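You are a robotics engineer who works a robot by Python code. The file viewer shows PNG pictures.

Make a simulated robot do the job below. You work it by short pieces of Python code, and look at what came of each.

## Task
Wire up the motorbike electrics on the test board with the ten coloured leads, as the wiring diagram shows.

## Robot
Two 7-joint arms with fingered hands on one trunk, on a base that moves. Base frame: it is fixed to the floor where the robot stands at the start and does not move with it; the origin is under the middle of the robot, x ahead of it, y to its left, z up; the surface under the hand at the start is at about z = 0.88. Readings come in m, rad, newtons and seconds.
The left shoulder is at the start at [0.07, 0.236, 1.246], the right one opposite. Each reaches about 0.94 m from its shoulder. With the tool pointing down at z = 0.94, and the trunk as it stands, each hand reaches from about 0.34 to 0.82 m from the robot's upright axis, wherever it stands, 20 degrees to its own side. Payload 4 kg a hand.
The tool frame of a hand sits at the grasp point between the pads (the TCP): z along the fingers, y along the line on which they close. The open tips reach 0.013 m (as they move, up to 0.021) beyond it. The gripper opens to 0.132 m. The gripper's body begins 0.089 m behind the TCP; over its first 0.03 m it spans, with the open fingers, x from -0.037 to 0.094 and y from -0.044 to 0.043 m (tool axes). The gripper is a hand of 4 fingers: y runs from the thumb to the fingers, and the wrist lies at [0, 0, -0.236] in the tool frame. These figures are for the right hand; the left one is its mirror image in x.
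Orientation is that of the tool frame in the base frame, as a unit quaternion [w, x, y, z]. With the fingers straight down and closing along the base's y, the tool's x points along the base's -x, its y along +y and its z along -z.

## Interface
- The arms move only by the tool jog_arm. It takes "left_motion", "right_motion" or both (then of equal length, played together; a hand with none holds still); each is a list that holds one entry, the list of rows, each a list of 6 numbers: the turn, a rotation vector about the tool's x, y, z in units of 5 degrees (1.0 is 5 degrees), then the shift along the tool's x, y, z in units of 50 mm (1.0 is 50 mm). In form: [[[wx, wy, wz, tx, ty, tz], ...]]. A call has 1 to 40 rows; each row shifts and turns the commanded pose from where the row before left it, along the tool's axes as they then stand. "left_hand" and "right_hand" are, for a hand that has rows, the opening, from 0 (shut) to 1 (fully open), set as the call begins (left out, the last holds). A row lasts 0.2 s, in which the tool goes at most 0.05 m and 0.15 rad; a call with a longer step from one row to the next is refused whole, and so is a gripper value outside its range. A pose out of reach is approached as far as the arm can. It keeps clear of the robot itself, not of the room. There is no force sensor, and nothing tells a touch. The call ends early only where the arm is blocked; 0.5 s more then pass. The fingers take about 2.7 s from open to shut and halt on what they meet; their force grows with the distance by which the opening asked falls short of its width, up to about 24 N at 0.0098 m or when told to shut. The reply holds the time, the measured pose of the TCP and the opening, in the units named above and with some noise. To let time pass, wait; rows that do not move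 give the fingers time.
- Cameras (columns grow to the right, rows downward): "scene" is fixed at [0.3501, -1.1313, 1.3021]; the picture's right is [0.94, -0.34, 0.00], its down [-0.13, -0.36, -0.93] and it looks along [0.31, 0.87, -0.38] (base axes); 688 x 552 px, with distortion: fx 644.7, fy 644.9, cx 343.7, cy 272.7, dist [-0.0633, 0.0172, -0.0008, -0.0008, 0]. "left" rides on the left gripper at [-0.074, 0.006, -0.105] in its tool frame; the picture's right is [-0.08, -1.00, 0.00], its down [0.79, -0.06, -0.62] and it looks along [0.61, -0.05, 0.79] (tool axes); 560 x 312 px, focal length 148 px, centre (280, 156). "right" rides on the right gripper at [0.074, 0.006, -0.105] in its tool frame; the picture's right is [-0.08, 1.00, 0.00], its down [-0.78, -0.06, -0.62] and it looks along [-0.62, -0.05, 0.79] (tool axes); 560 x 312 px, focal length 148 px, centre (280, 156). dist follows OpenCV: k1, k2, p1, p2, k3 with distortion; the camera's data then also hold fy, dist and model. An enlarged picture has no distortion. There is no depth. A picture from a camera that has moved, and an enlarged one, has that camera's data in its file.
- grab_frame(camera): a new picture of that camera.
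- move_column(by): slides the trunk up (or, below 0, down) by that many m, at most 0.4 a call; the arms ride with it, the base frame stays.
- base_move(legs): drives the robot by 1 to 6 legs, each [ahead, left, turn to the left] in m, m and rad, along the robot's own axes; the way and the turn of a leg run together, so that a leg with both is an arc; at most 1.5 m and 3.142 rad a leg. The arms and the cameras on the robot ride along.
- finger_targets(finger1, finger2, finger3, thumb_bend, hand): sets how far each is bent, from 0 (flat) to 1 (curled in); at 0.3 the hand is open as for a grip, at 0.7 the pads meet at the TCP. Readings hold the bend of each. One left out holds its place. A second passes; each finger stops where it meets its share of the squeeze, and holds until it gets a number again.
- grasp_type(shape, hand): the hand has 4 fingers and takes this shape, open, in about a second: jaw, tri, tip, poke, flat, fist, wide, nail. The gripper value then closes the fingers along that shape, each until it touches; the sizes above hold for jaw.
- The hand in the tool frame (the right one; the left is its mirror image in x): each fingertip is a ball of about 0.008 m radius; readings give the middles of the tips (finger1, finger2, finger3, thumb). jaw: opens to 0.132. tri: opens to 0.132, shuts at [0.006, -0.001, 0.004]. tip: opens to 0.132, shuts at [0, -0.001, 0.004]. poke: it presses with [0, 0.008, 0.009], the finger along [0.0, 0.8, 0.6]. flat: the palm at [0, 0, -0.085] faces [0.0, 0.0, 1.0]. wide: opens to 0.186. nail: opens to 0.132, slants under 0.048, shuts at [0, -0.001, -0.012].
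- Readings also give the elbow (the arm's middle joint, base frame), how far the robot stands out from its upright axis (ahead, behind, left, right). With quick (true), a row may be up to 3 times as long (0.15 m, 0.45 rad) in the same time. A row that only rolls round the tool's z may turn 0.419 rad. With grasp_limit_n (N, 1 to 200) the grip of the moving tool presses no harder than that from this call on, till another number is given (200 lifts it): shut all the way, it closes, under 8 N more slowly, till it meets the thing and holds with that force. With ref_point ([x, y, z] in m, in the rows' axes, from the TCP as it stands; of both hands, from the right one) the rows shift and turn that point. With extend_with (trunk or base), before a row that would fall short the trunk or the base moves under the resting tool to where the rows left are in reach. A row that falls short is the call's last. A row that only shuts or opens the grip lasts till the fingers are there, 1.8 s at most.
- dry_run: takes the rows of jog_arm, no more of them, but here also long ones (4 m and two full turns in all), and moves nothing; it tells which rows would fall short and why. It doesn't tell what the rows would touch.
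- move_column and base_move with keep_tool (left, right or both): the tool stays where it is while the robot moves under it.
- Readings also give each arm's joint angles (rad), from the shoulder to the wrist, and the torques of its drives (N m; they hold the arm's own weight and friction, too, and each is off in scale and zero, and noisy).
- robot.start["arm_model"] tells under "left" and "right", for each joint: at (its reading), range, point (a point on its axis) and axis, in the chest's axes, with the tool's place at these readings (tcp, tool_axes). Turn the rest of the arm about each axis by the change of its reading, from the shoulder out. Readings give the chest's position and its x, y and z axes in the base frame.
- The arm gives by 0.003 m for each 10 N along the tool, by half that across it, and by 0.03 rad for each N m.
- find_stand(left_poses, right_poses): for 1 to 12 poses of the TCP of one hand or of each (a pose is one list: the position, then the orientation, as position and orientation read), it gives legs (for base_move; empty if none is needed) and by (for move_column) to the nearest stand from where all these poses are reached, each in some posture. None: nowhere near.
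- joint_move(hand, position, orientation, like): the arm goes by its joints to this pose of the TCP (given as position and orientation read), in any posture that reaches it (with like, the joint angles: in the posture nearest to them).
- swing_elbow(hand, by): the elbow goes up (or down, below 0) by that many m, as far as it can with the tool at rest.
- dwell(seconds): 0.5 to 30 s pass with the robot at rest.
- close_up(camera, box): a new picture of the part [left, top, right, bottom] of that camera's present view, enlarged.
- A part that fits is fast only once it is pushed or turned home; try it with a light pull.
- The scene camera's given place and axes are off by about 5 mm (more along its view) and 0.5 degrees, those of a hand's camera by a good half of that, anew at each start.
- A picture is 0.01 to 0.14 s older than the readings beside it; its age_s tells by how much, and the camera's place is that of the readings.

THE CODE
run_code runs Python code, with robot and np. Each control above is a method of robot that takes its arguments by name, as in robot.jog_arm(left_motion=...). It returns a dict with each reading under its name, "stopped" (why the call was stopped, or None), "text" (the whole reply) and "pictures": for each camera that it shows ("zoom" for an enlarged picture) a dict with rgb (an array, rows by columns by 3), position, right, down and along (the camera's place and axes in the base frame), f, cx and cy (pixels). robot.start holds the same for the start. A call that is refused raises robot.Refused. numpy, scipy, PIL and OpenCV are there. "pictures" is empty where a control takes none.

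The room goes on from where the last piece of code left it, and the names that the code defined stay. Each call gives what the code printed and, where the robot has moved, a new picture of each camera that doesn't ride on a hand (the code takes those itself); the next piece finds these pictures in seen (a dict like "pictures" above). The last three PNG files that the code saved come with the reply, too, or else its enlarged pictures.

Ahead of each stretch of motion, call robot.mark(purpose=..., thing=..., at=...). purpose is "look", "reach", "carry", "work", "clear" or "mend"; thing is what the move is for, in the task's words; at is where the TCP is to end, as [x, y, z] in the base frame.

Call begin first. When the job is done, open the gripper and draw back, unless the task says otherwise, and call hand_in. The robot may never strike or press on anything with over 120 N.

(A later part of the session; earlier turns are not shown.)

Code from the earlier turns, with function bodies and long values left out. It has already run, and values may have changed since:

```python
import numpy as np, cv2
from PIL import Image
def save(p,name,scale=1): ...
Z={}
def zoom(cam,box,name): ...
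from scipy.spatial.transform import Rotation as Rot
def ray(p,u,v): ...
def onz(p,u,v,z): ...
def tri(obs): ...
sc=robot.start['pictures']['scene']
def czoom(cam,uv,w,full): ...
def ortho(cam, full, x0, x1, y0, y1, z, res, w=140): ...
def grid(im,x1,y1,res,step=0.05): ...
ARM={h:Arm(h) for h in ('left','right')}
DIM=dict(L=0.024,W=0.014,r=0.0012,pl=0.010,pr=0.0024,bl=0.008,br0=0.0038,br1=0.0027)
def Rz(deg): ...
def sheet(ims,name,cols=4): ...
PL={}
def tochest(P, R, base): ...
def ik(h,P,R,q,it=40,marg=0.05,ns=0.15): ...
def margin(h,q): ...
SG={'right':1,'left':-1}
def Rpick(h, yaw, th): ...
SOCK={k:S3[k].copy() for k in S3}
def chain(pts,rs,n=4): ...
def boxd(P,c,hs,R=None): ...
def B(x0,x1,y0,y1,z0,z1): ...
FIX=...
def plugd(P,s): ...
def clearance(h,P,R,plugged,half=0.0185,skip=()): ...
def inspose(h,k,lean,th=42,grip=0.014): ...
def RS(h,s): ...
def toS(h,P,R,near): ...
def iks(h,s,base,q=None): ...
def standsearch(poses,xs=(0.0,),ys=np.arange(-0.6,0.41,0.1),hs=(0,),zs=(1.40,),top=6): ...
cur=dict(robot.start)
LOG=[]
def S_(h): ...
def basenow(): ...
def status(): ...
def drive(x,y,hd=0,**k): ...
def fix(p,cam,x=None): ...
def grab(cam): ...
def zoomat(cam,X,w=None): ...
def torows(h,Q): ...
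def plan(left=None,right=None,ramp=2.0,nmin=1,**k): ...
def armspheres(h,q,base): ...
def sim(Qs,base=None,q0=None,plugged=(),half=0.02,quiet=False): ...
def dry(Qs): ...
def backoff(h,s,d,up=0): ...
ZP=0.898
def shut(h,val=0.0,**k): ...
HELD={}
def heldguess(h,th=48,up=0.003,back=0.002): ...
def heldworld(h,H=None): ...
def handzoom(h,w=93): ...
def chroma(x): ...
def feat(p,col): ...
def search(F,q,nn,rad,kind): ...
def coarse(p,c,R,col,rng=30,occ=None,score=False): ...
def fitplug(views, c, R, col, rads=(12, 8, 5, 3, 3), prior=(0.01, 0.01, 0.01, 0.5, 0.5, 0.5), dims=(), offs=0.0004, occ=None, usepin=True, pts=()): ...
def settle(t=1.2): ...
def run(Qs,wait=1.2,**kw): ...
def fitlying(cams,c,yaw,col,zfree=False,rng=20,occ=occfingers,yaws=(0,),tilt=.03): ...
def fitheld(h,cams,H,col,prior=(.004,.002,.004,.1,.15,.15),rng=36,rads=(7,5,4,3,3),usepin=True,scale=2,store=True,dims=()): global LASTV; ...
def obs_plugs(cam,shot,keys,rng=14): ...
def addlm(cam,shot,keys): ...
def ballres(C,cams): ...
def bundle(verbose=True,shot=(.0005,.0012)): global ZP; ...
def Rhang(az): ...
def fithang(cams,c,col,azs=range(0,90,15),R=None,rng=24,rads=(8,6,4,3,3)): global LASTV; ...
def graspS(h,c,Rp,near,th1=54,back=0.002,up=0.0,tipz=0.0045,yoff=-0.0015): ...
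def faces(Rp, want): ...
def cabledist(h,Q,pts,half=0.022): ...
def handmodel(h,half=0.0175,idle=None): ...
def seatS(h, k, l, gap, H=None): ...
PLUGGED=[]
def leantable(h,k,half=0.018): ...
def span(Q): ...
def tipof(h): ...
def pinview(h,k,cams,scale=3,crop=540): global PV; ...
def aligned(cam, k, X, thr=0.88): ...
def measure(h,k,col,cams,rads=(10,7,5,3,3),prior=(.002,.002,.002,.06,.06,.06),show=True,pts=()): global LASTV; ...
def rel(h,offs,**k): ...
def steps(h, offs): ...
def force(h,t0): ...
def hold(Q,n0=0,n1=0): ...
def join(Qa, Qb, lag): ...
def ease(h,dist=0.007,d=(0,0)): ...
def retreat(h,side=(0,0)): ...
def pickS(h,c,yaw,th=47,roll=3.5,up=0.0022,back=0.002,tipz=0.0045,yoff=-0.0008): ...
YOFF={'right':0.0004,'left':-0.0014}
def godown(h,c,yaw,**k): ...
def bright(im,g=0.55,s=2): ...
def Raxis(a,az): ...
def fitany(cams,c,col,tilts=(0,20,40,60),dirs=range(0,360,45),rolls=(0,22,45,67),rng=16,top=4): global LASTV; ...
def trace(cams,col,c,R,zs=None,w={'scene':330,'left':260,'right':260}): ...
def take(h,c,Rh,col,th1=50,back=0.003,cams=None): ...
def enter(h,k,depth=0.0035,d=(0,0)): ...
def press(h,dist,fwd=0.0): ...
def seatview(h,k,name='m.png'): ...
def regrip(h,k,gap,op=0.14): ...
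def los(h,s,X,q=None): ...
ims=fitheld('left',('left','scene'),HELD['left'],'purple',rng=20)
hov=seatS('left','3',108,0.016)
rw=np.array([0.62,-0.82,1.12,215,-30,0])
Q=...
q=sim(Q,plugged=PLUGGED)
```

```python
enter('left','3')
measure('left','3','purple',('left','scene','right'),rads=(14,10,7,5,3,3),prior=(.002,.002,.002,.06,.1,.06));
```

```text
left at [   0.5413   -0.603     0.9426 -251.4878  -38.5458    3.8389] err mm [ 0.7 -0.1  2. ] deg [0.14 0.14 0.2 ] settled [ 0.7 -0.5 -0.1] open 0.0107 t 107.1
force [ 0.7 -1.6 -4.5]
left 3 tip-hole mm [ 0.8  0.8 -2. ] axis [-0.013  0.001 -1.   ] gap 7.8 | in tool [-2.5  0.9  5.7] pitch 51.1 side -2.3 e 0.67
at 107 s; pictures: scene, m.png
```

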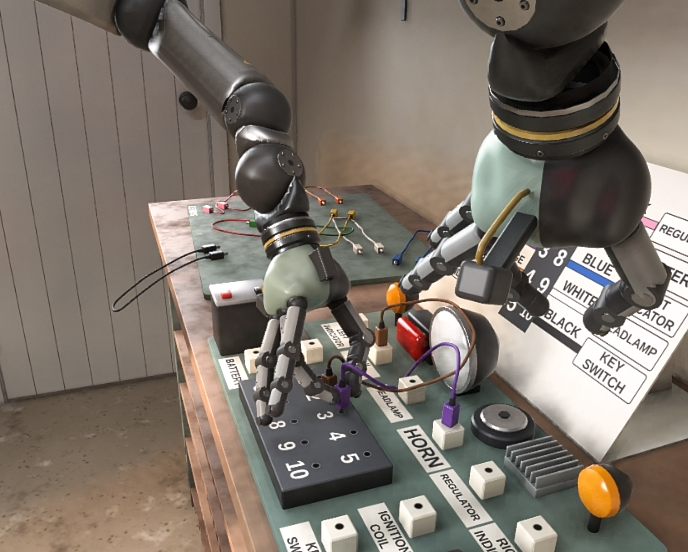

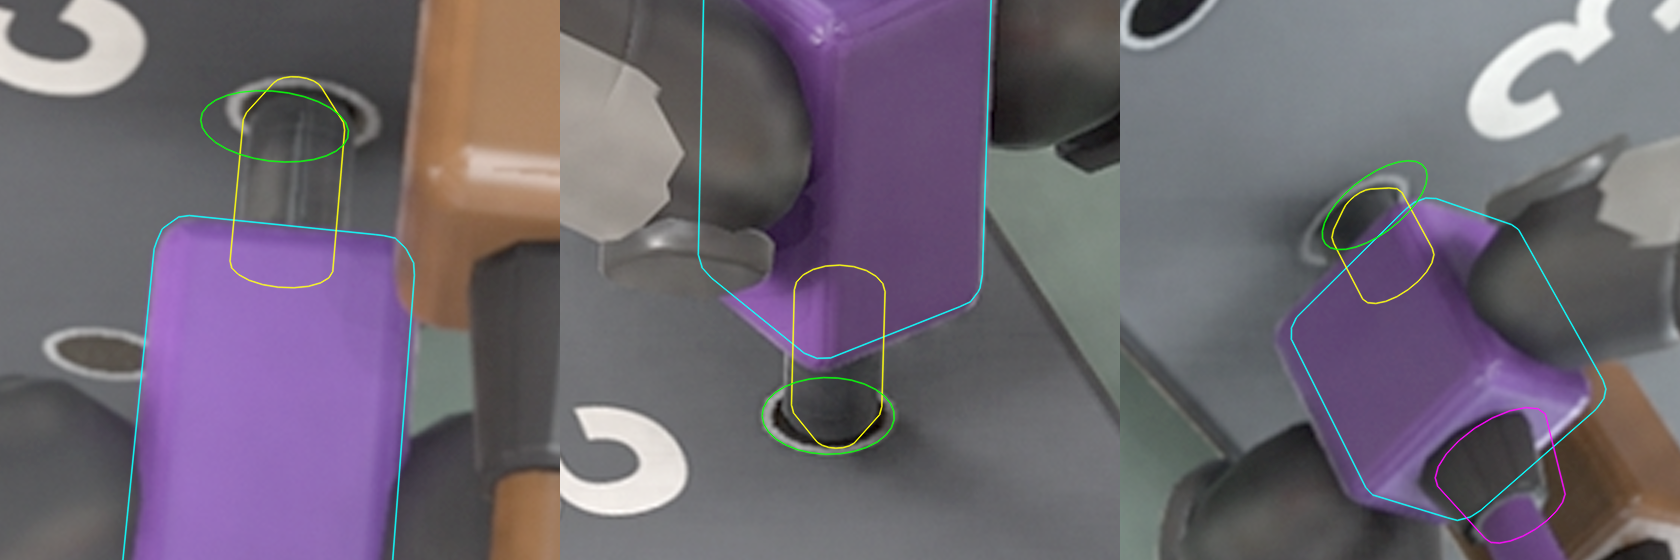

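```python
press('left',0.0135); seatview('left','3')
```

```text
left at [   0.5407   -0.6031    0.934  -251.1682  -38.7445    4.2587] err mm [-0.6 -0.1  4.8] deg [ 0.32 -0.2   0.42] settled [ 1.   1.6 -0.6] open 0.011 t 108.4
force [ -0.4  -2.3 -14.6] dz -8.7
at 108 s; pictures: scene, m.png
```

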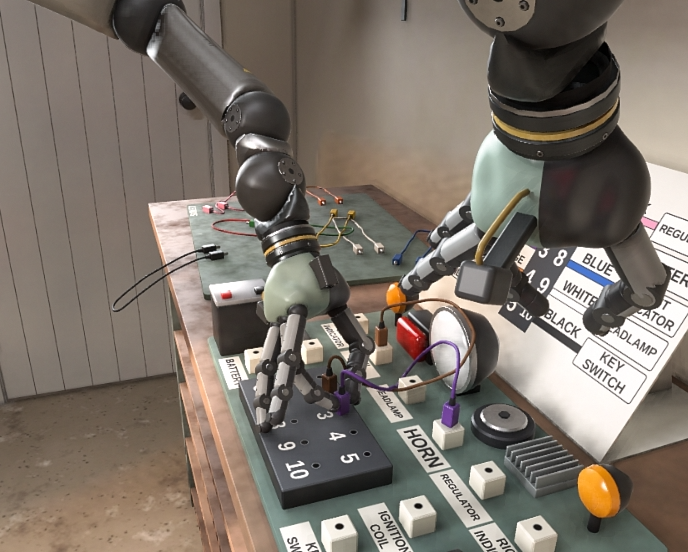

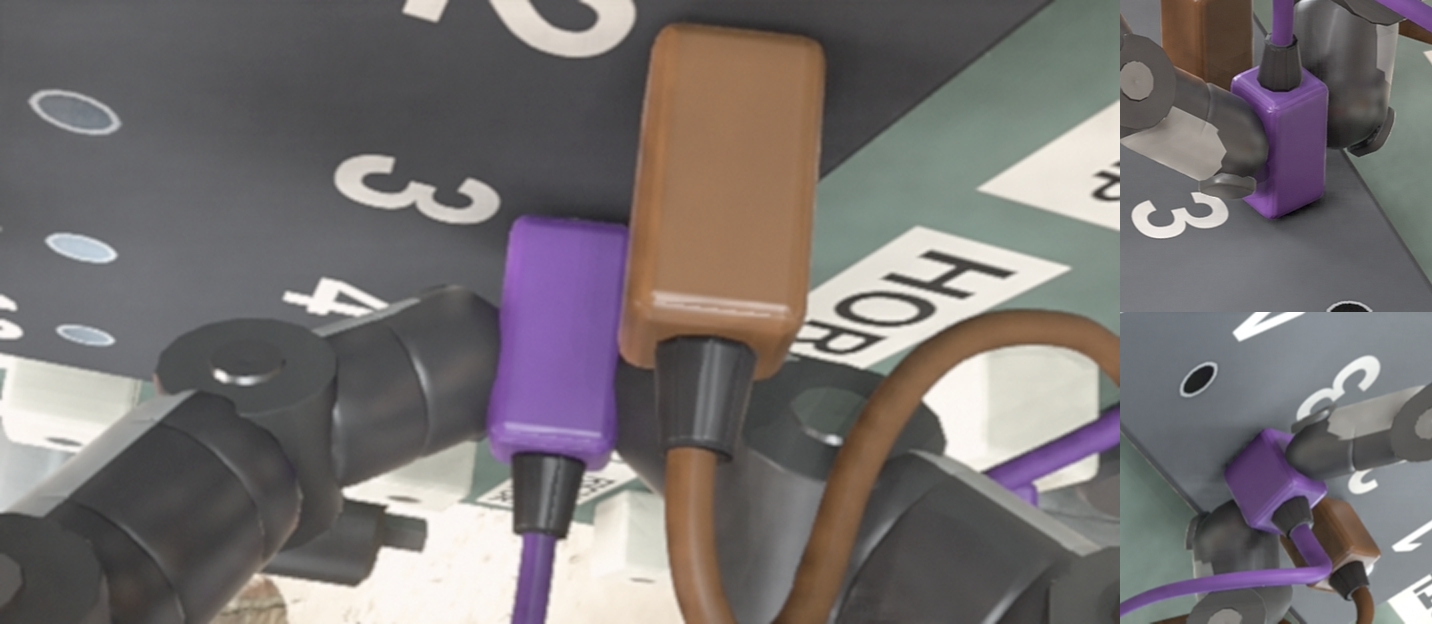

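```python
ease('left',0.007); seatview('left','3')
robot.mark(purpose='clear',thing='purple plug in junction box socket 3',at=[0.53,-0.50,1.10])
shut('left',0.17); settle(0.2); PLUGGED.append('3')
s=S_('left'); u=Rz(s[3])[:,0]
Q=plan(left=[s+np.r_[u*0.011+[0,0,0.02],0,0,0],s+np.r_[u*0.022+[0,0,0.07],0,0,0],[0.53,-0.47,1.10,-235,-25,0]],rnd=0.6,v=0.035,ramp=3); sim(Q,plugged=['2','TAIL','HORN']); 
r=run(Q,wait=0.3); save(zoomat('scene',np.array([0.6,-0.6,0.97]),280),'z.png')
c,yaw,im=fitlying(('scene',),np.r_[PL['orange',0][0][:2],ZP],-93,'orange'); PL['orange',0]=(c,yaw)
def pickS(h,c,yaw,th=50,roll=3.0,up=0.0048,back=0.003,tipz=0.0045,yoff=None):
    a=Rz(yaw)[:,0]; R=Rot.from_rotvec(a*np.radians(-roll*SG[h])).as_matrix()@Rpick(h,yaw,th)
    return toS(h,c+[0,0,up]-a*back-R@[0,YOFF[h],tipz],R,yaw)
g=pickS('left',c,yaw)
o=standsearch([('left',g),('left',[0.70,0.2,1.28,-95,38,0]),('right',[0.70,0.23,0.917,260,-30,0]),('right',[0.70,0.23,0.917,200,-30,0])],xs=(0.03,0.07),ys=np.arange(0,0.5,0.05),hs=(0,-15),zs=(1.43,))
```

```text
left at [   0.5416   -0.603     0.9335 -251.2666  -38.3515    4.2497] err mm [ 0.9  0.2 -7.4] deg [-0.1   0.39 -0.01] settled [ 2.  -0.3 -2.7] open 0.0109 t 109.1
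force [-1.2 -0.7 -0.1] dz -0.4
left open 0.0231 tips [[0.0001, 0.02, 0.0049], [0.0005, -0.0208, 0.0042]] t 110.2
left rows 10 joint margin [0.57 0.58 0.61 0.65 0.7  0.66 0.55 0.44 0.35 0.31 0.31 0.31] clear 0.012 jb at 0 q [ 1.47  0.41 -1.59  1.9  -1.16 -0.31  0.45]
arm-arm 0.162 at 3, end 0.207
left at [   0.528    -0.4666    1.0986 -234.6476  -24.9869    0.0135] err mm [-2.   3.4 -1.4] deg [0.35 0.01 0.01] settled [ 0.7  1.3 -2. ] open 0.022 t 112.7
orange [0.7825 0.207  0.8973] [-92.3   0.6   0.2] offs [] e 0.32
(0.19, 0.07, np.float64(0.3), -15, 1.43, [0.19, 0.27, 0.26, 0.52])
(0.15, 0.07, np.float64(0.25), -15, 1.43, [0.29, 0.28, 0.15, 0.4])
(0.05, 0.07, np.float64(0.2), -15, 1.43, [0.32, 0.27, 0.05, 0.27])
at 113 s; pictures: scene, m.png, z.png
```

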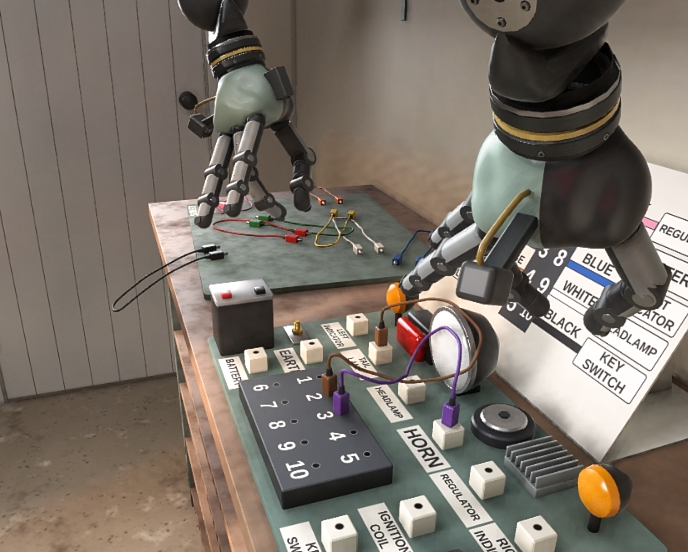

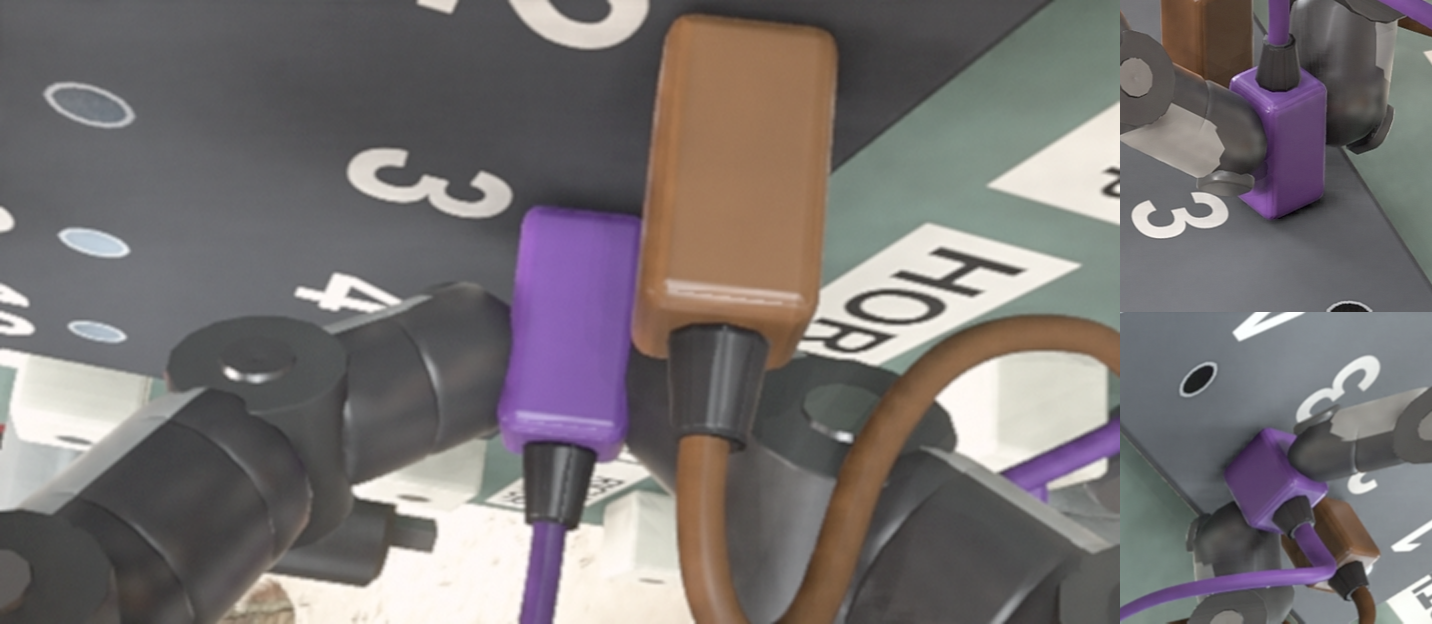

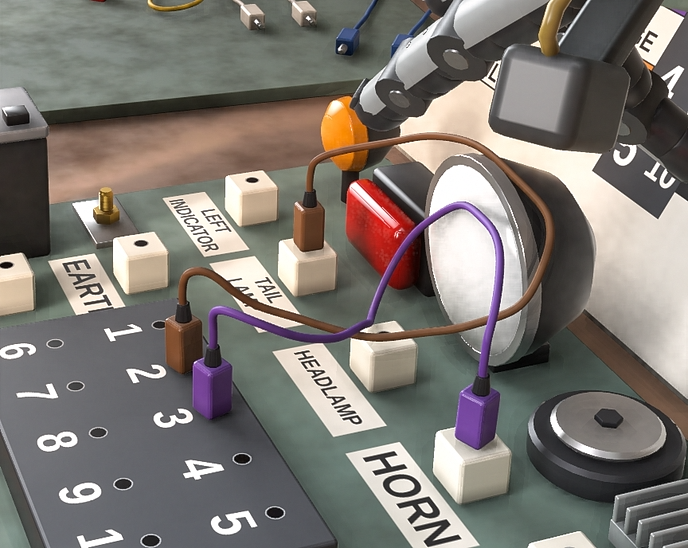

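```python
def leantab2(h,k,plugged,th=44,grip=0.016,idle=(0.09,-0.003)):
    out=[]
    for l in range(80,241,10):
        P,R=inspose(h,k,SG[h]*(360-l),th,grip); S=handmodel(h,0.018,idle); W=S[:,:3]@R.T+P
        cl=min([(plugd(W,SOCK[j])-S[:,3]).min() for j in plugged]+[(boxd(W,*FIX[f])-S[:,3]).min() for f in FIX if f!='jb' and f!='s'+k]); out.append('%d:%d'%(l,round(cl*1000)))
    print(h[0],k,' '.join(out))
b=PLUGGED
print('orange now'); leantab2('right','4',b); leantab2('left','LIND',b+['4']); leantab2('left','LIND',b)
print('orange after yellow, white'); leantab2('right','4',b+['5','COIL','9','HEAD'])
print('yellow now'); leantab2('left','5',b); leantab2('right','5',b);leantab2('right','COIL',b);leantab2('left','COIL',b)
print('yellow after orange'); leantab2('left','5',b+['4']); leantab2('right','5',b+['4','COIL']);leantab2('right','COIL',b+['4']);leantab2('left','COIL',b+['4'])
print('white'); leantab2('left','HEAD',b+['5','COIL']); leantab2('right','HEAD',b+['5','COIL']);leantab2('right','HEAD',b+['5','COIL','4','LIND']);leantab2('left','HEAD',b+['5','COIL','4','LIND'])
def topview(cam,z=0.93,box=(0.42,0.76,-0.86,-0.34),res=0.0005):
    full=grab(cam); global czoom
    cz=czoom
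    def cz2(cam,uv,w,full): return fix(cz(cam,uv,w,full),cam)
    czoom=cz2
    try: o=ortho(cam,full,box[0],box[1],box[2],box[3],z,res,w=200)
    finally: czoom=cz
    return grid(o,box[1],box[3],res)
Image.fromarray(topview('left',0.94)).save('a.png'); Image.fromarray(topview('right',0.94)).save('b.png')
```

```text
orange now
r 4 80:19 90:19 100:19 110:19 120:19 130:15 140:12 150:9 160:5 170:0 180:-5 190:-8 200:-11 210:-9 220:-6 230:-1 240:5
l LIND 80:-16 90:-12 100:-8 110:-2 120:5 130:-1 140:-1 150:-3 160:-23 170:-23 180:-24 190:-1 200:-6 210:-8 220:-10 230:-21 240:-21
l LIND 80:-16 90:-12 100:-8 110:-2 120:5 130:-1 140:-1 150:-3 160:-23 170:-23 180:-24 190:-1 200:-6 210:-8 220:-10 230:-21 240:-21
orange after yellow, white
r 4 80:7 90:2 100:-3 110:-5 120:-7 130:-6 140:-7 150:-10 160:-14 170:-11 180:-7 190:-8 200:-11 210:-9 220:-6 230:-8 240:-9
yellow now
l 5 80:12 90:11 100:15 110:19 120:15 130:8 140:6 150:-1 160:-1 170:0 180:10 190:7 200:0 210:-1 220:5 230:14 240:11
r 5 80:17 90:19 100:14 110:14 120:15 130:19 140:19 150:19 160:16 170:8 180:5 190:1 200:-1 210:-1 220:3 230:7 240:12
r COIL 80:-12 90:-4 100:5 110:5 120:7 130:9 140:7 150:6 160:6 170:7 180:8 190:10 200:13 210:17 220:19 230:10 240:10
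l COIL 80:11 90:-1 100:-1 110:5 120:7 130:-2 140:-16 150:-19 160:-16 170:-8 180:-7 190:-4 200:-2 210:-3 220:-7 230:-2 240:-1
yellow after orange
l 5 80:12 90:11 100:15 110:10 120:4 130:-1 140:-7 150:-10 160:-14 170:-11 180:-7 190:-2 200:0 210:-1 220:5 230:14 240:11
r 5 80:17 90:19 100:14 110:14 120:13 130:11 140:12 150:9 160:5 170:0 180:-5 190:-8 200:-11 210:-9 220:-6 230:-1 240:5
r COIL 80:-12 90:-4 100:5 110:5 120:7 130:9 140:7 150:6 160:6 170:7 180:8 190:5 200:8 210:11 220:14 230:10 240:10
l COIL 80:11 90:-1 100:-1 110:5 120:7 130:-2 140:-16 150:-19 160:-16 170:-8 180:-7 190:-4 200:-2 210:-3 220:-7 230:-2 240:-1
white
l HEAD 80:-25 90:-20 100:-13 110:-12 120:-8 130:-8 140:-5 150:-1 160:5 170:-1 180:-2 190:-4 200:-11 210:-11 220:-7 230:-7 240:-21
r HEAD 80:-25 90:-20 100:-13 110:-15 120:-12 130:-6 140:-2 150:6 160:13 170:-3 180:-3 190:-6 200:-14 210:-11 220:-11 230:-21 240:-18
r HEAD 80:-25 90:-20 100:-13 110:-15 120:-12 130:-6 140:-2 150:4 160:13 170:-3 180:-3 190:-6 200:-14 210:-11 220:-11 230:-21 240:-18
l HEAD 80:-25 90:-20 100:-13 110:-12 120:-8 130:-8 140:-5 150:-1 160:5 170:-1 180:-2 190:-4 200:-11 210:-11 220:-7 230:-7 240:-21
at 113 s; pictures: a.png, b.png
```

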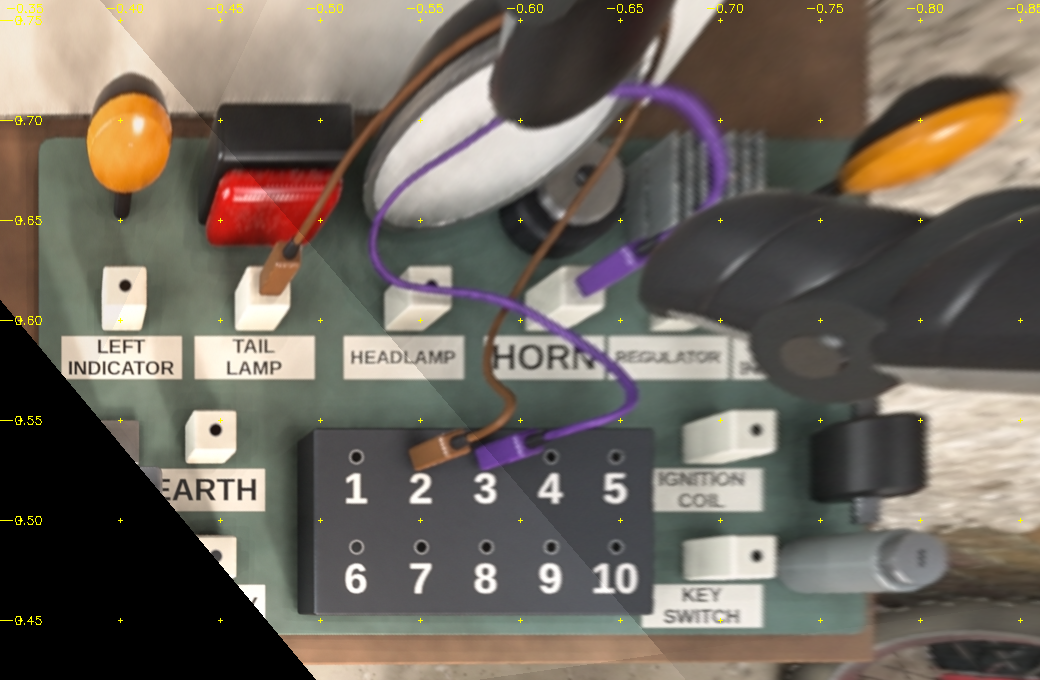

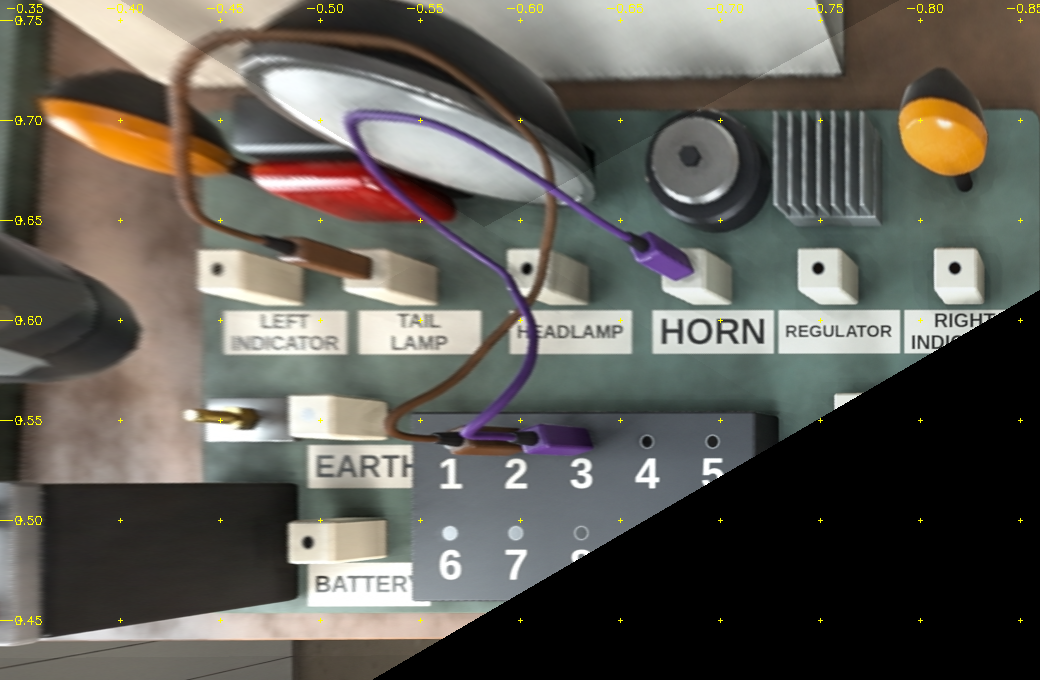

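```python
o=standsearch([('left',g),('left',[0.72,0.18,1.31,-130,25,0])],xs=(0.03,0.06),ys=np.arange(-0.1,0.4,0.05),hs=(0,),zs=(1.43,),top=10)
print(iks('left',g,(0.05,0.1,0,1.43)),iks('left',g,(0.05,0.1,0,1.33)))
for uv in[(128,532),(100,515),(75,500),(127,551)]: print(onz(sc,*uv,0.22),onz(sc,*uv,0.12))
```

```text
none
(-1, None) (-1, None)
[0.2672 0.0671 0.22  ] [0.2596 0.1779 0.12  ]
[0.208  0.1436 0.22  ] [0.1949 0.2614 0.12  ]
[0.1515 0.2156 0.22  ] [0.1331 0.3401 0.12  ]
[0.2621 0.0098 0.22  ] [0.254  0.1153 0.12  ]
at 113 s; pictures: none, as the robot has not moved
```

```python
o=standsearch([('left',g),('left',[0.70,0.18,1.31,-120,30,0])],xs=(0.07,0.09),ys=np.arange(0.0,0.35,0.05),hs=(0,-10,-20),zs=(1.43,),top=14)
```

```text
(0.27, 0.09, np.float64(0.25), -10, 1.43, [0.29, 0.27])
(0.26, 0.09, np.float64(0.2), -10, 1.43, [0.32, 0.26])
(0.25, 0.09, np.float64(0.15), -10, 1.43, [0.33, 0.25])
(0.24, 0.09, np.float64(0.3), -20, 1.43, [0.65, 0.24])
(0.24, 0.07, np.float64(0.3), -20, 1.43, [0.41, 0.24])
(0.23, 0.09, np.float64(0.25), -20, 1.43, [0.72, 0.23])
(0.23, 0.07, np.float64(0.25), -20, 1.43, [0.51, 0.23])
(0.22, 0.09, np.float64(0.1), -10, 1.43, [0.3, 0.22])
(0.21, 0.09, np.float64(0.2), -20, 1.43, [0.73, 0.21])
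(0.21, 0.07, np.float64(0.2), -20, 1.43, [0.54, 0.21])
(0.19, 0.09, np.float64(0.05), -10, 1.43, [0.21, 0.19])
(0.18, 0.09, np.float64(0.3), -10, 1.43, [0.18, 0.29])
(0.18, 0.09, np.float64(0.15), -20, 1.43, [0.72, 0.18])
(0.18, 0.07, np.float64(0.15), -20, 1.43, [0.5, 0.18])
at 113 s; pictures: none, as the robot has not moved
```

```python
robot.mark(purpose='reach',thing='orange lead, first plug',at=[float(x) for x in g[:3]])
r=drive(0.08,0.15,-18); settle(0.5); status()
pre=backoff('left',g,0.012,0.022)
Q=plan(left=[[0.66,0.12,1.09,-170,10,0],backoff('left',g,0.04,0.07),pre],rnd=1.3,ramp=3); sim(Q); d=dry(Q)
if 'every row is in reach' in d['text']:
    r=run(Q); c,yaw,ims=fitlying(('left','scene'),c,yaw,'orange',rng=10); sheet(ims,'t.png',2); save(grab('left'),'l.png',2)
```

```text
t 116.5 base [0.0785, 0.1516, -0.314] chest [0.0841, 0.1488, 1.4313]
left [   0.5469   -0.0463    1.0994 -252.3269  -24.9976    0.0845] open 0.022 q [ 1.53  0.42 -1.66  1.93 -1.1  -0.3   0.5 ]
right [  0.5267  -0.4099   1.119  197.3995 -30.0792  -0.0516] open 0.0244 q [ 1.79  1.28 -1.96  1.71 -0.86  0.13 -0.15]
left rows 27 joint margin [0.38 0.34 0.25 0.19 0.17 0.16 0.17 0.18 0.22 0.27 0.34 0.44 0.59 0.69 0.69] clear 0.031 mat at 27 q [ 1.04  0.71 -1.48  0.73 -0.77  0.76  1.93]
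arm-arm 0.207 at 3, end 0.522
dry: every row is in reach
left fingertips at the last pose, as now bent (base frame): [[0.884, 0.212, 0.966], [0.803, 0.217, 0.934], [0.887, 0.242, 0.931], [0.763, 0.22, 0.932]]
STOPPED: stopped in row 17 (left hand): the arm was blocked; the commanded pose is now the measured one
left at [   0.6791    0.1411    1.0738 -157.7216   16.6128    0.5069] err mm [-104.9  -81.5  139. ] deg [-61.86 -33.29  -4.15] settled [ 0.7  0.8 -0.4] open 0.022 t 120.2
orange [0.7827 0.2077 0.8973] [-92.    0.7  -0.9] offs [[-0.0, -0.0, -0.1]] e 0.51
at 120 s; pictures: scene, t.png, l.png
```

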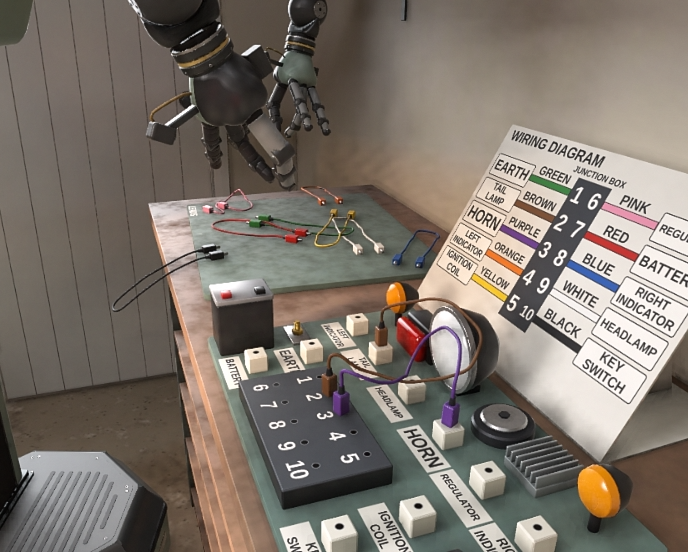

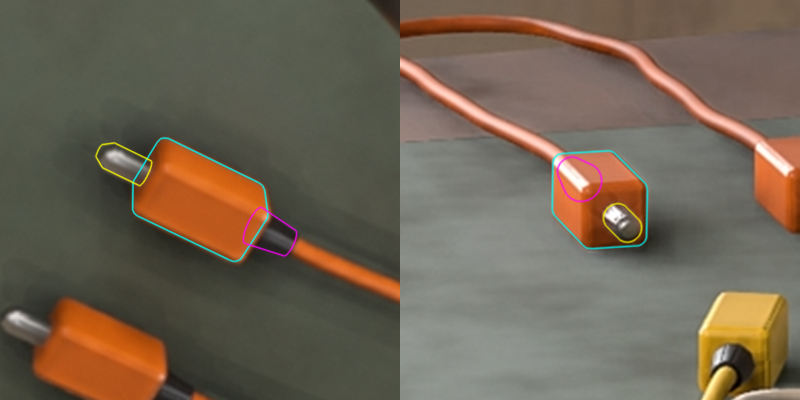

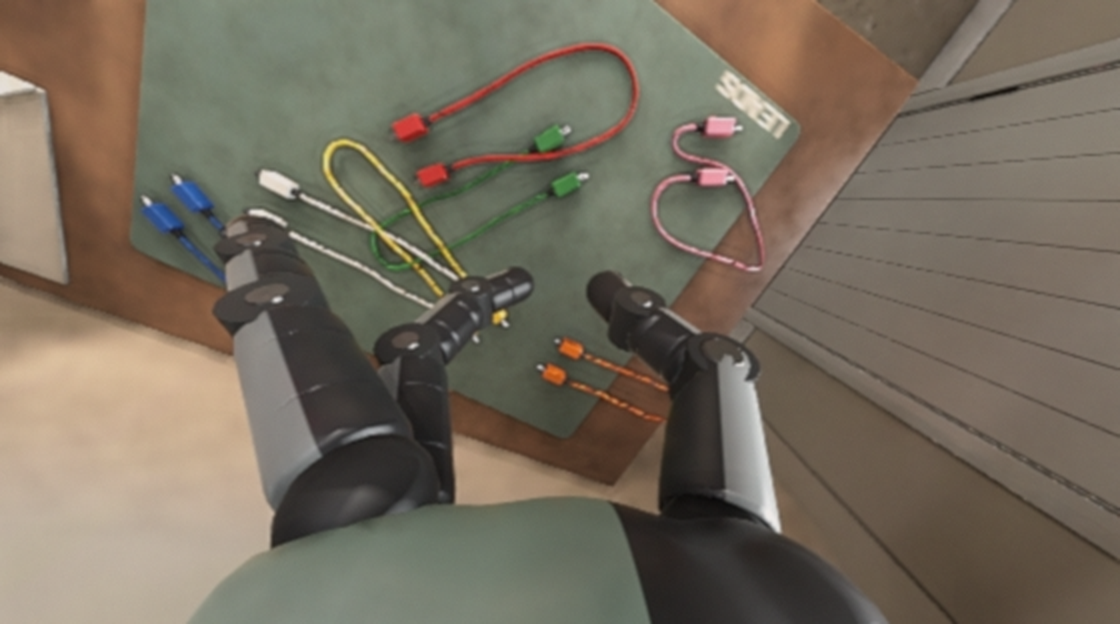

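```python
status(); print(r['text']); print(ARM['left'].rng)
print(armspheres('left',np.array(cur['left_joint angles']),basenow())[::4])
save(grab('right'),'r.png',2); zoom('scene',[250,0,480,180],'z')
```

```text
t 120.2 base [0.0784, 0.1516, -0.314] chest [0.0832, 0.1477, 1.4282]
left [   0.6791    0.1411    1.0738 -157.7216   16.6128    0.5069] open 0.022 q [ 1.71  0.48 -2.    1.3  -1.25  0.5   1.53]
right [  0.526   -0.4105   1.1185 197.1756 -29.9862  -0.2854] open 0.0244 q [ 1.78  1.28 -1.95  1.71 -0.87  0.13 -0.15]
time_s: 120.2
left_position: [0.6784, 0.1403, 1.0742]
left_orientation: [0.032, 0.971, 0.191, -0.141]
left_opening: 0.022
left_shape: tip
left_bend: [0.01, 0.63, 0.01, 0.64]
left_fingertips: [[-0.0226, 0.1034, -0.0119], [0.0001, 0.02, 0.0049], [0.0228, 0.1031, -0.0128], [0.0004, -0.02, 0.0045]]
left_joint angles: [1.712, 0.485, -2.005, 1.304, -1.248, 0.504, 1.531]
left_joint torques: [31.34, 0.16, 10.57, -2.83, 0.13, 0.04, 0.07]
left_elbow: [0.5638, 0.3841, 1.4592]
right_position: [0.5263, -0.41, 1.1194]
right_orientation: [0.255, -0.145, 0.955, 0.04]
right_opening: 0.0244
right_shape: tip
right_bend: [0.01, 0.63, 0.02, 0.62]
right_fingertips: [[0.0226, 0.101, -0.0117], [0.0001, 0.0189, 0.0047], [-0.0232, 0.1019, -0.0122], [0.0002, -0.0209, 0.0029]]
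right_joint angles: [1.778, 1.279, -1.946, 1.712, -0.869, 0.127, -0.152]
right_joint torques: [16.8, -1.69, 8.75, -1.77, 0.57, -0.02, -0.09]
right_elbow: [0.0926, -0.4426, 1.4462]
left joints allow a turn about the tool's z of: [4.887, -1.571]
trunk travel left (down, up): [-0.907, 0.033]
robot x, y, heading: [0.0784, 0.1516, -0.314]
stands out: [0.684, 0.288, 0.454, 0.632]
chest position: [0.0832, 0.1477, 1.4282]
chest axes: [[0.9504, -0.3111, -0.0033], [0.3111, 0.9504, 0.0011], [0.0028, -0.0021, 1.0]]
stopped in row 17 (left hand): the arm was blocked; the commanded pose is now the measured one
[[-1.1519  2.9671]
 [-0.4014  2.5656]
 [-2.5656  2.5656]
 [ 0.0349  2.5133]
 [-1.4661  1.4661]
 [-2.0071  2.0071]
 [-3.002   3.002 ]]
[[0.3204 0.3685 1.4421 0.06  ]
 [0.5644 0.3813 1.462  0.06  ]
 [0.7202 0.1603 1.3822 0.05  ]
 [0.7356 0.1674 1.3055 0.045 ]
 [0.7215 0.1609 1.2527 0.04  ]]
at 120 s; pictures: r.png, z.png
```

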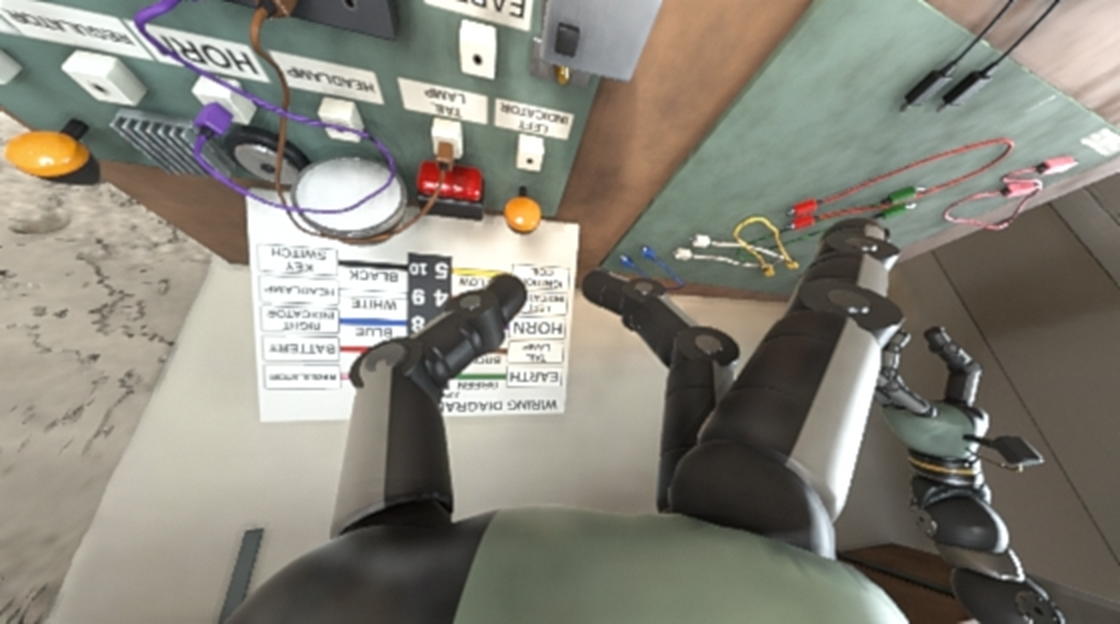

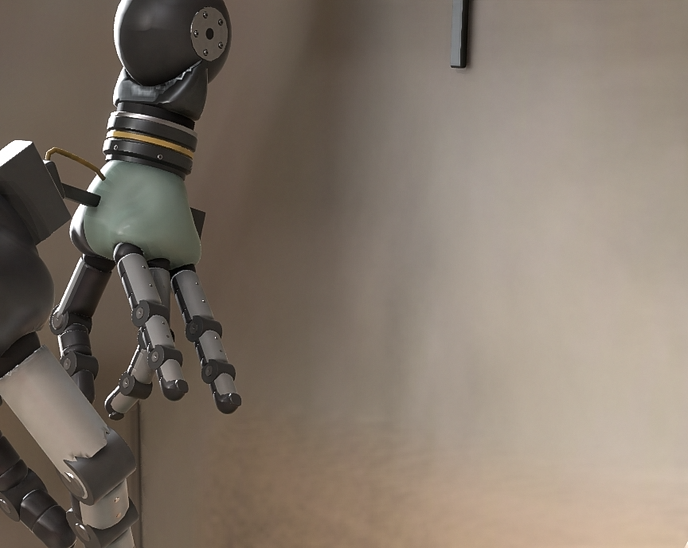

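```python
p=zoom('right',[400,230,560,312],'z'); Image.fromarray(bright(p['rgb'],0.55,2)).save('z.png')
pR=grab('right'); pL=grab('left')
print('bracket foot',tri([(grab('scene'),403.5,21)]+[(pR,900/2,700/2)])[0])
for uv in[(447,272),(418,275),(540,300)]:
    o,d=ray(pR,*uv); print(uv,[ (o+d*(x-o[0])/d[0]).round(3) for x in(0.76,0.80,0.99)])
o,d=ray(pR,127,264); print('bracket2',o+d*(0.99-o[0])/d[0])
o,d=ray(grab('scene'),403.5,21); print('bracket1',o+d*(0.99-o[0])/d[0])
print('wall line',onz(pL,150,182,0.88),onz(pL,290,236,0.88),onz(pL,307,241,0.88))
```

```text
bracket foot [ 0.7071 -0.1805  1.3204]
(447, 272) [array([0.76 , 0.075, 1.323]), array([0.8  , 0.134, 1.34 ]), array([0.99 , 0.414, 1.423])]
(418, 275) [array([ 0.76 , -0.02 ,  1.319]), array([0.8  , 0.028, 1.335]), array([0.99 , 0.256, 1.415])]
(540, 300) [array([0.76 , 0.373, 1.419]), array([0.8  , 0.466, 1.447]), array([0.99 , 0.91 , 1.582])]
bracket2 [ 0.99   -0.7384  1.2789]
bracket1 [0.99   0.2581 1.2799]
wall line [ 0.9543 -0.0732  0.88  ] [0.9662 0.3188 0.88  ] [0.9623 0.3741 0.88  ]
at 120 s; pictures: z.png
```

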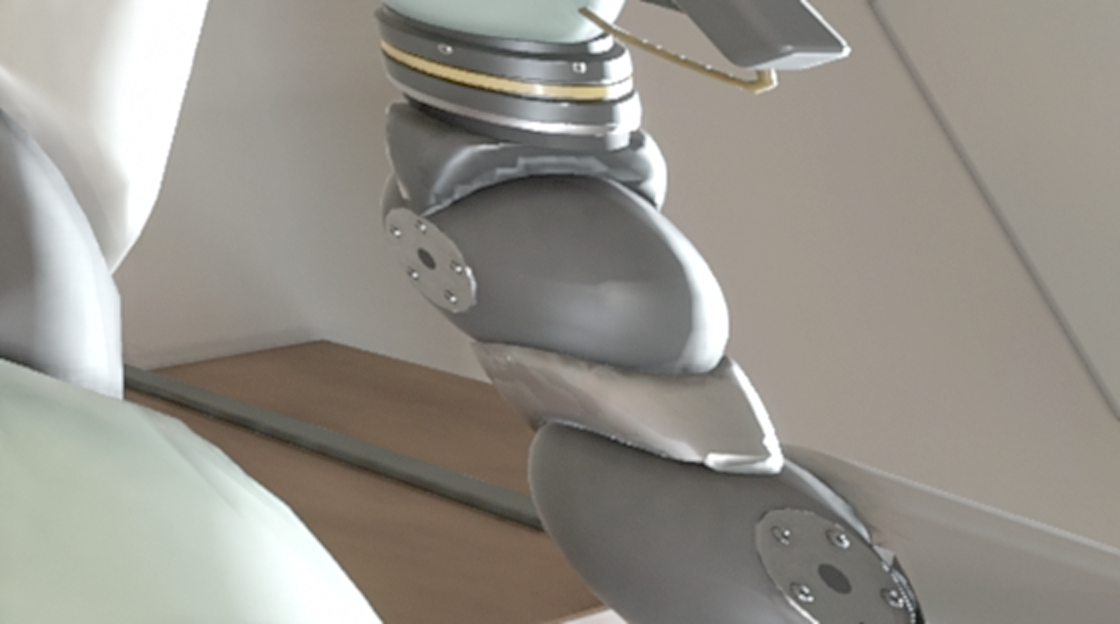

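```python
pz=fix(Z['z'],'right')
for uv in[(325,341),(570,618),(603,606),(480,384),(130,372)]:
    print(uv,onz(pz,uv[0]/2,uv[1]/2,1.42))
print(force('left',np.array(LOG[-2]['left_joint torques'])))
Image.fromarray(bright(czoom('left',(500,280),120,grab('left'))['rgb'],0.6,2)).save('z.png')
```

```text
(325, 341) [0.9882 0.409  1.42  ]
(570, 618) [0.7788 0.1676 1.42  ]
(603, 606) [0.7796 0.188  1.42  ]
(480, 384) [0.9191 0.4055 1.42  ]
(130, 372) [0.9936 0.2616 1.42  ]
[1.8 4.5 6.7]
at 120 s; pictures: z.png
```

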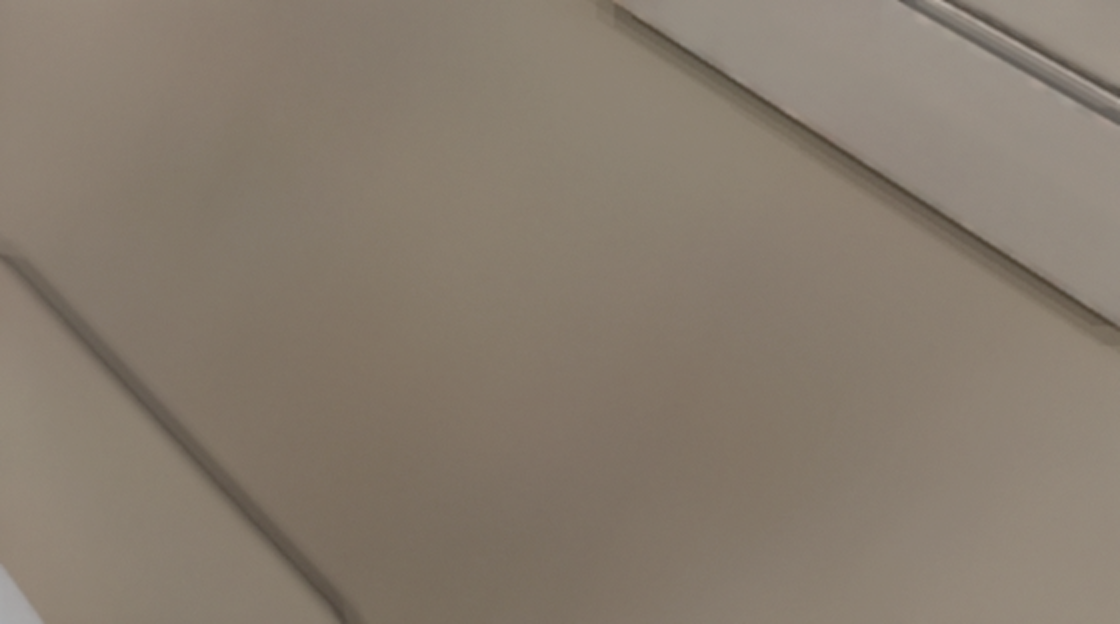

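```python
FIX['shelf']=B(.775,1.0,-.92,.415,1.412,1.8); FIX['wall']=B(.985,1.2,-1.0,1.2,0,2); FIX['bench']=B(.415,.97,-.89,.37,.7,.881)
def armspheres(h,q,base):
    p,R,P=ARM[h].fk(q); Bm=Rz(np.degrees(base[2])); o=np.array([base[0],base[1],base[3]])
    return np.array(chain([Bm@P[i]+o for i in(2,3,4,5,6)],[.065,.065,.058,.05,.042],5))
def sim(Qs,base=None,q0=None,plugged=(),half=0.02,quiet=False):
    base=base or basenow(); n=len(next(iter(Qs.values()))); out={}; Ws={}; global SIMOK; SIMOK=True
    for h in('left','right'):
        q=np.array(cur[h+'_joint angles']) if q0 is None else q0[h]; Q=Qs.get(h,np.tile(S_(h),(n,1))); ms=[];cl=[];ac=[];Ws[h]=[]; HM=handmodel(h,half)
        for s in Q:
            R=RS(h,s); e=0
            if h in Qs: q,e=ik(h,*tochest(s[:3],R,base),q,it=14,marg=0.01,ns=0.1)
            ms.append(margin(h,q) if e<2e-3 else -e); cl.append(clearance(h,s[:3],R,plugged,half)); A=armspheres(h,q,base)
            ac.append(min(((boxd(A[:,:3],*FIX[k])-A[:,3]).min(),k) for k in FIX))
            Ws[h].append(np.vstack([np.c_[HM[:,:3]@R.T+s[:3],HM[:,3]],A]))
        out[h]=q
        if h in Qs and not quiet:
            i=int(np.argmin([c[0] for c in cl])); j=int(np.argmin([c[0] for c in ac]))
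            print(h,'rows',n-1,'joint margin min %.2f end %.2f'%(min(ms),ms[-1]),'| hand %.3f %s at %d'%(cl[i]+(i,)),'| arm %.3f %s at %d'%(ac[j]+(j,)),'q',q.round(2))
            if ac[j][0]<0.02 and j>0: SIMOK=False; print('  ARM NEAR',np.round([a[0] for a in ac],3))
    dd=[(np.linalg.norm(a[:,None,:3]-b[None,:,:3],axis=2)-a[:,None,3]-b[None,:,3]).min() for a,b in zip(Ws['left'],Ws['right'])]
    if not quiet: print('arm-arm %.3f at %d, end %.3f'%(min(dd),int(np.argmin(dd)),dd[-1]))
    return out
def dry(Qs):
    st=1 if len(next(iter(Qs.values())))<=41 else 2
    kw={h+'_motion':[torows(h,np.vstack([Qs[h][:-1:st],Qs[h][-1:]]))] for h in Qs}
    r=robot.dry_run(**kw); ok='every row is in reach' in r['text']; print('dry ok' if ok else 'dry: '+r['text'][:600]); return ok
def go(Q,plugged=None,**k):
    sim(Q,plugged=PLUGGED if plugged is None else plugged); ok=dry(Q) and SIMOK
    if not ok: print('NOT RUN'); return False
    r=run(Q,**k); return not r.get('stopped')
s=S_('left'); g=pickS('left',c,yaw); pre=backoff('left',g,0.012,0.022)
Q=plan(left=[s+[-0.012,0,-0.035,0,0,0],[0.68,0.18,0.995,-135,28,0],[0.755,0.23,0.975,-102,47,3],pre],rnd=1.0,ramp=3); sim(Q); dry(Q)
```

```text
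left rows 13 joint margin min 0.23 end 0.69 | hand 0.031 mat at 13 | arm 0.003 shelf at 0 q [ 1.04  0.72 -1.48  0.74 -0.77  0.75  1.94]
arm-arm 0.384 at 0, end 0.512
dry ok
at 120 s; pictures: scene
```

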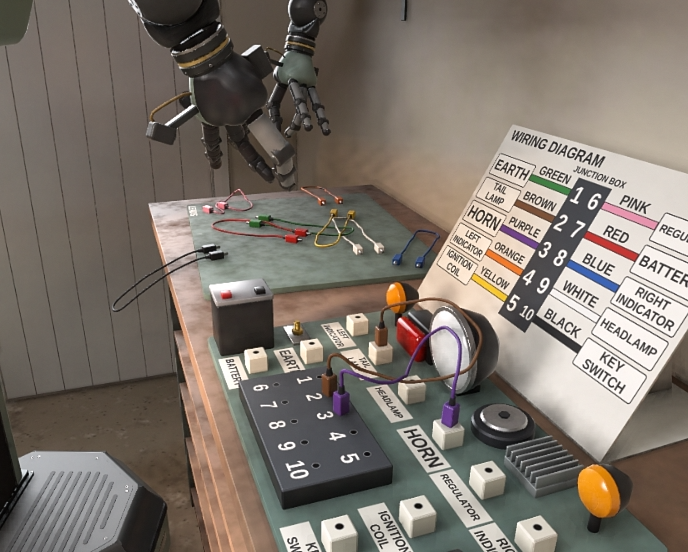

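```python
q=np.array(cur['left_joint angles']); out=[]
for s_ in Q['left']:
    q,e=ik('left',*tochest(s_[:3],RS('left',s_),basenow()),q,it=14,marg=0.01,ns=0.1); A=armspheres('left',q,basenow()); out.append((boxd(A[:,:3],*FIX['shelf'])-A[:,3]).min())
print(np.round(out,3))
if min(out[2:])>0.015:
    robot.mark(purpose='mend',thing='orange lead, first plug',at=[float(x) for x in g[:3]])
    r=run(Q); c,yaw,ims=fitlying(('left','scene'),c,yaw,'orange',rng=10); sheet(ims,'t.png',2); save(grab('left'),'l.png',2)
```

```text
[0.003 0.007 0.021 0.039 0.051 0.061 0.071 0.081 0.093 0.108 0.128 0.15  0.165 0.17 ]
left at [  0.7858   0.2201   0.9346 -96.1211  50.1888   4.956 ] err mm [ 1.7 -3.2 -0.2] deg [-0.51  0.28  0.29] settled [ 1.1  0.2 -0.5] open 0.0219 t 123.7
orange [0.7825 0.2083 0.8973] [-92.1   0.7   0.5] offs [[0.3, -0.2, -0.2]] e 0.59
at 124 s; pictures: scene, t.png, l.png
```

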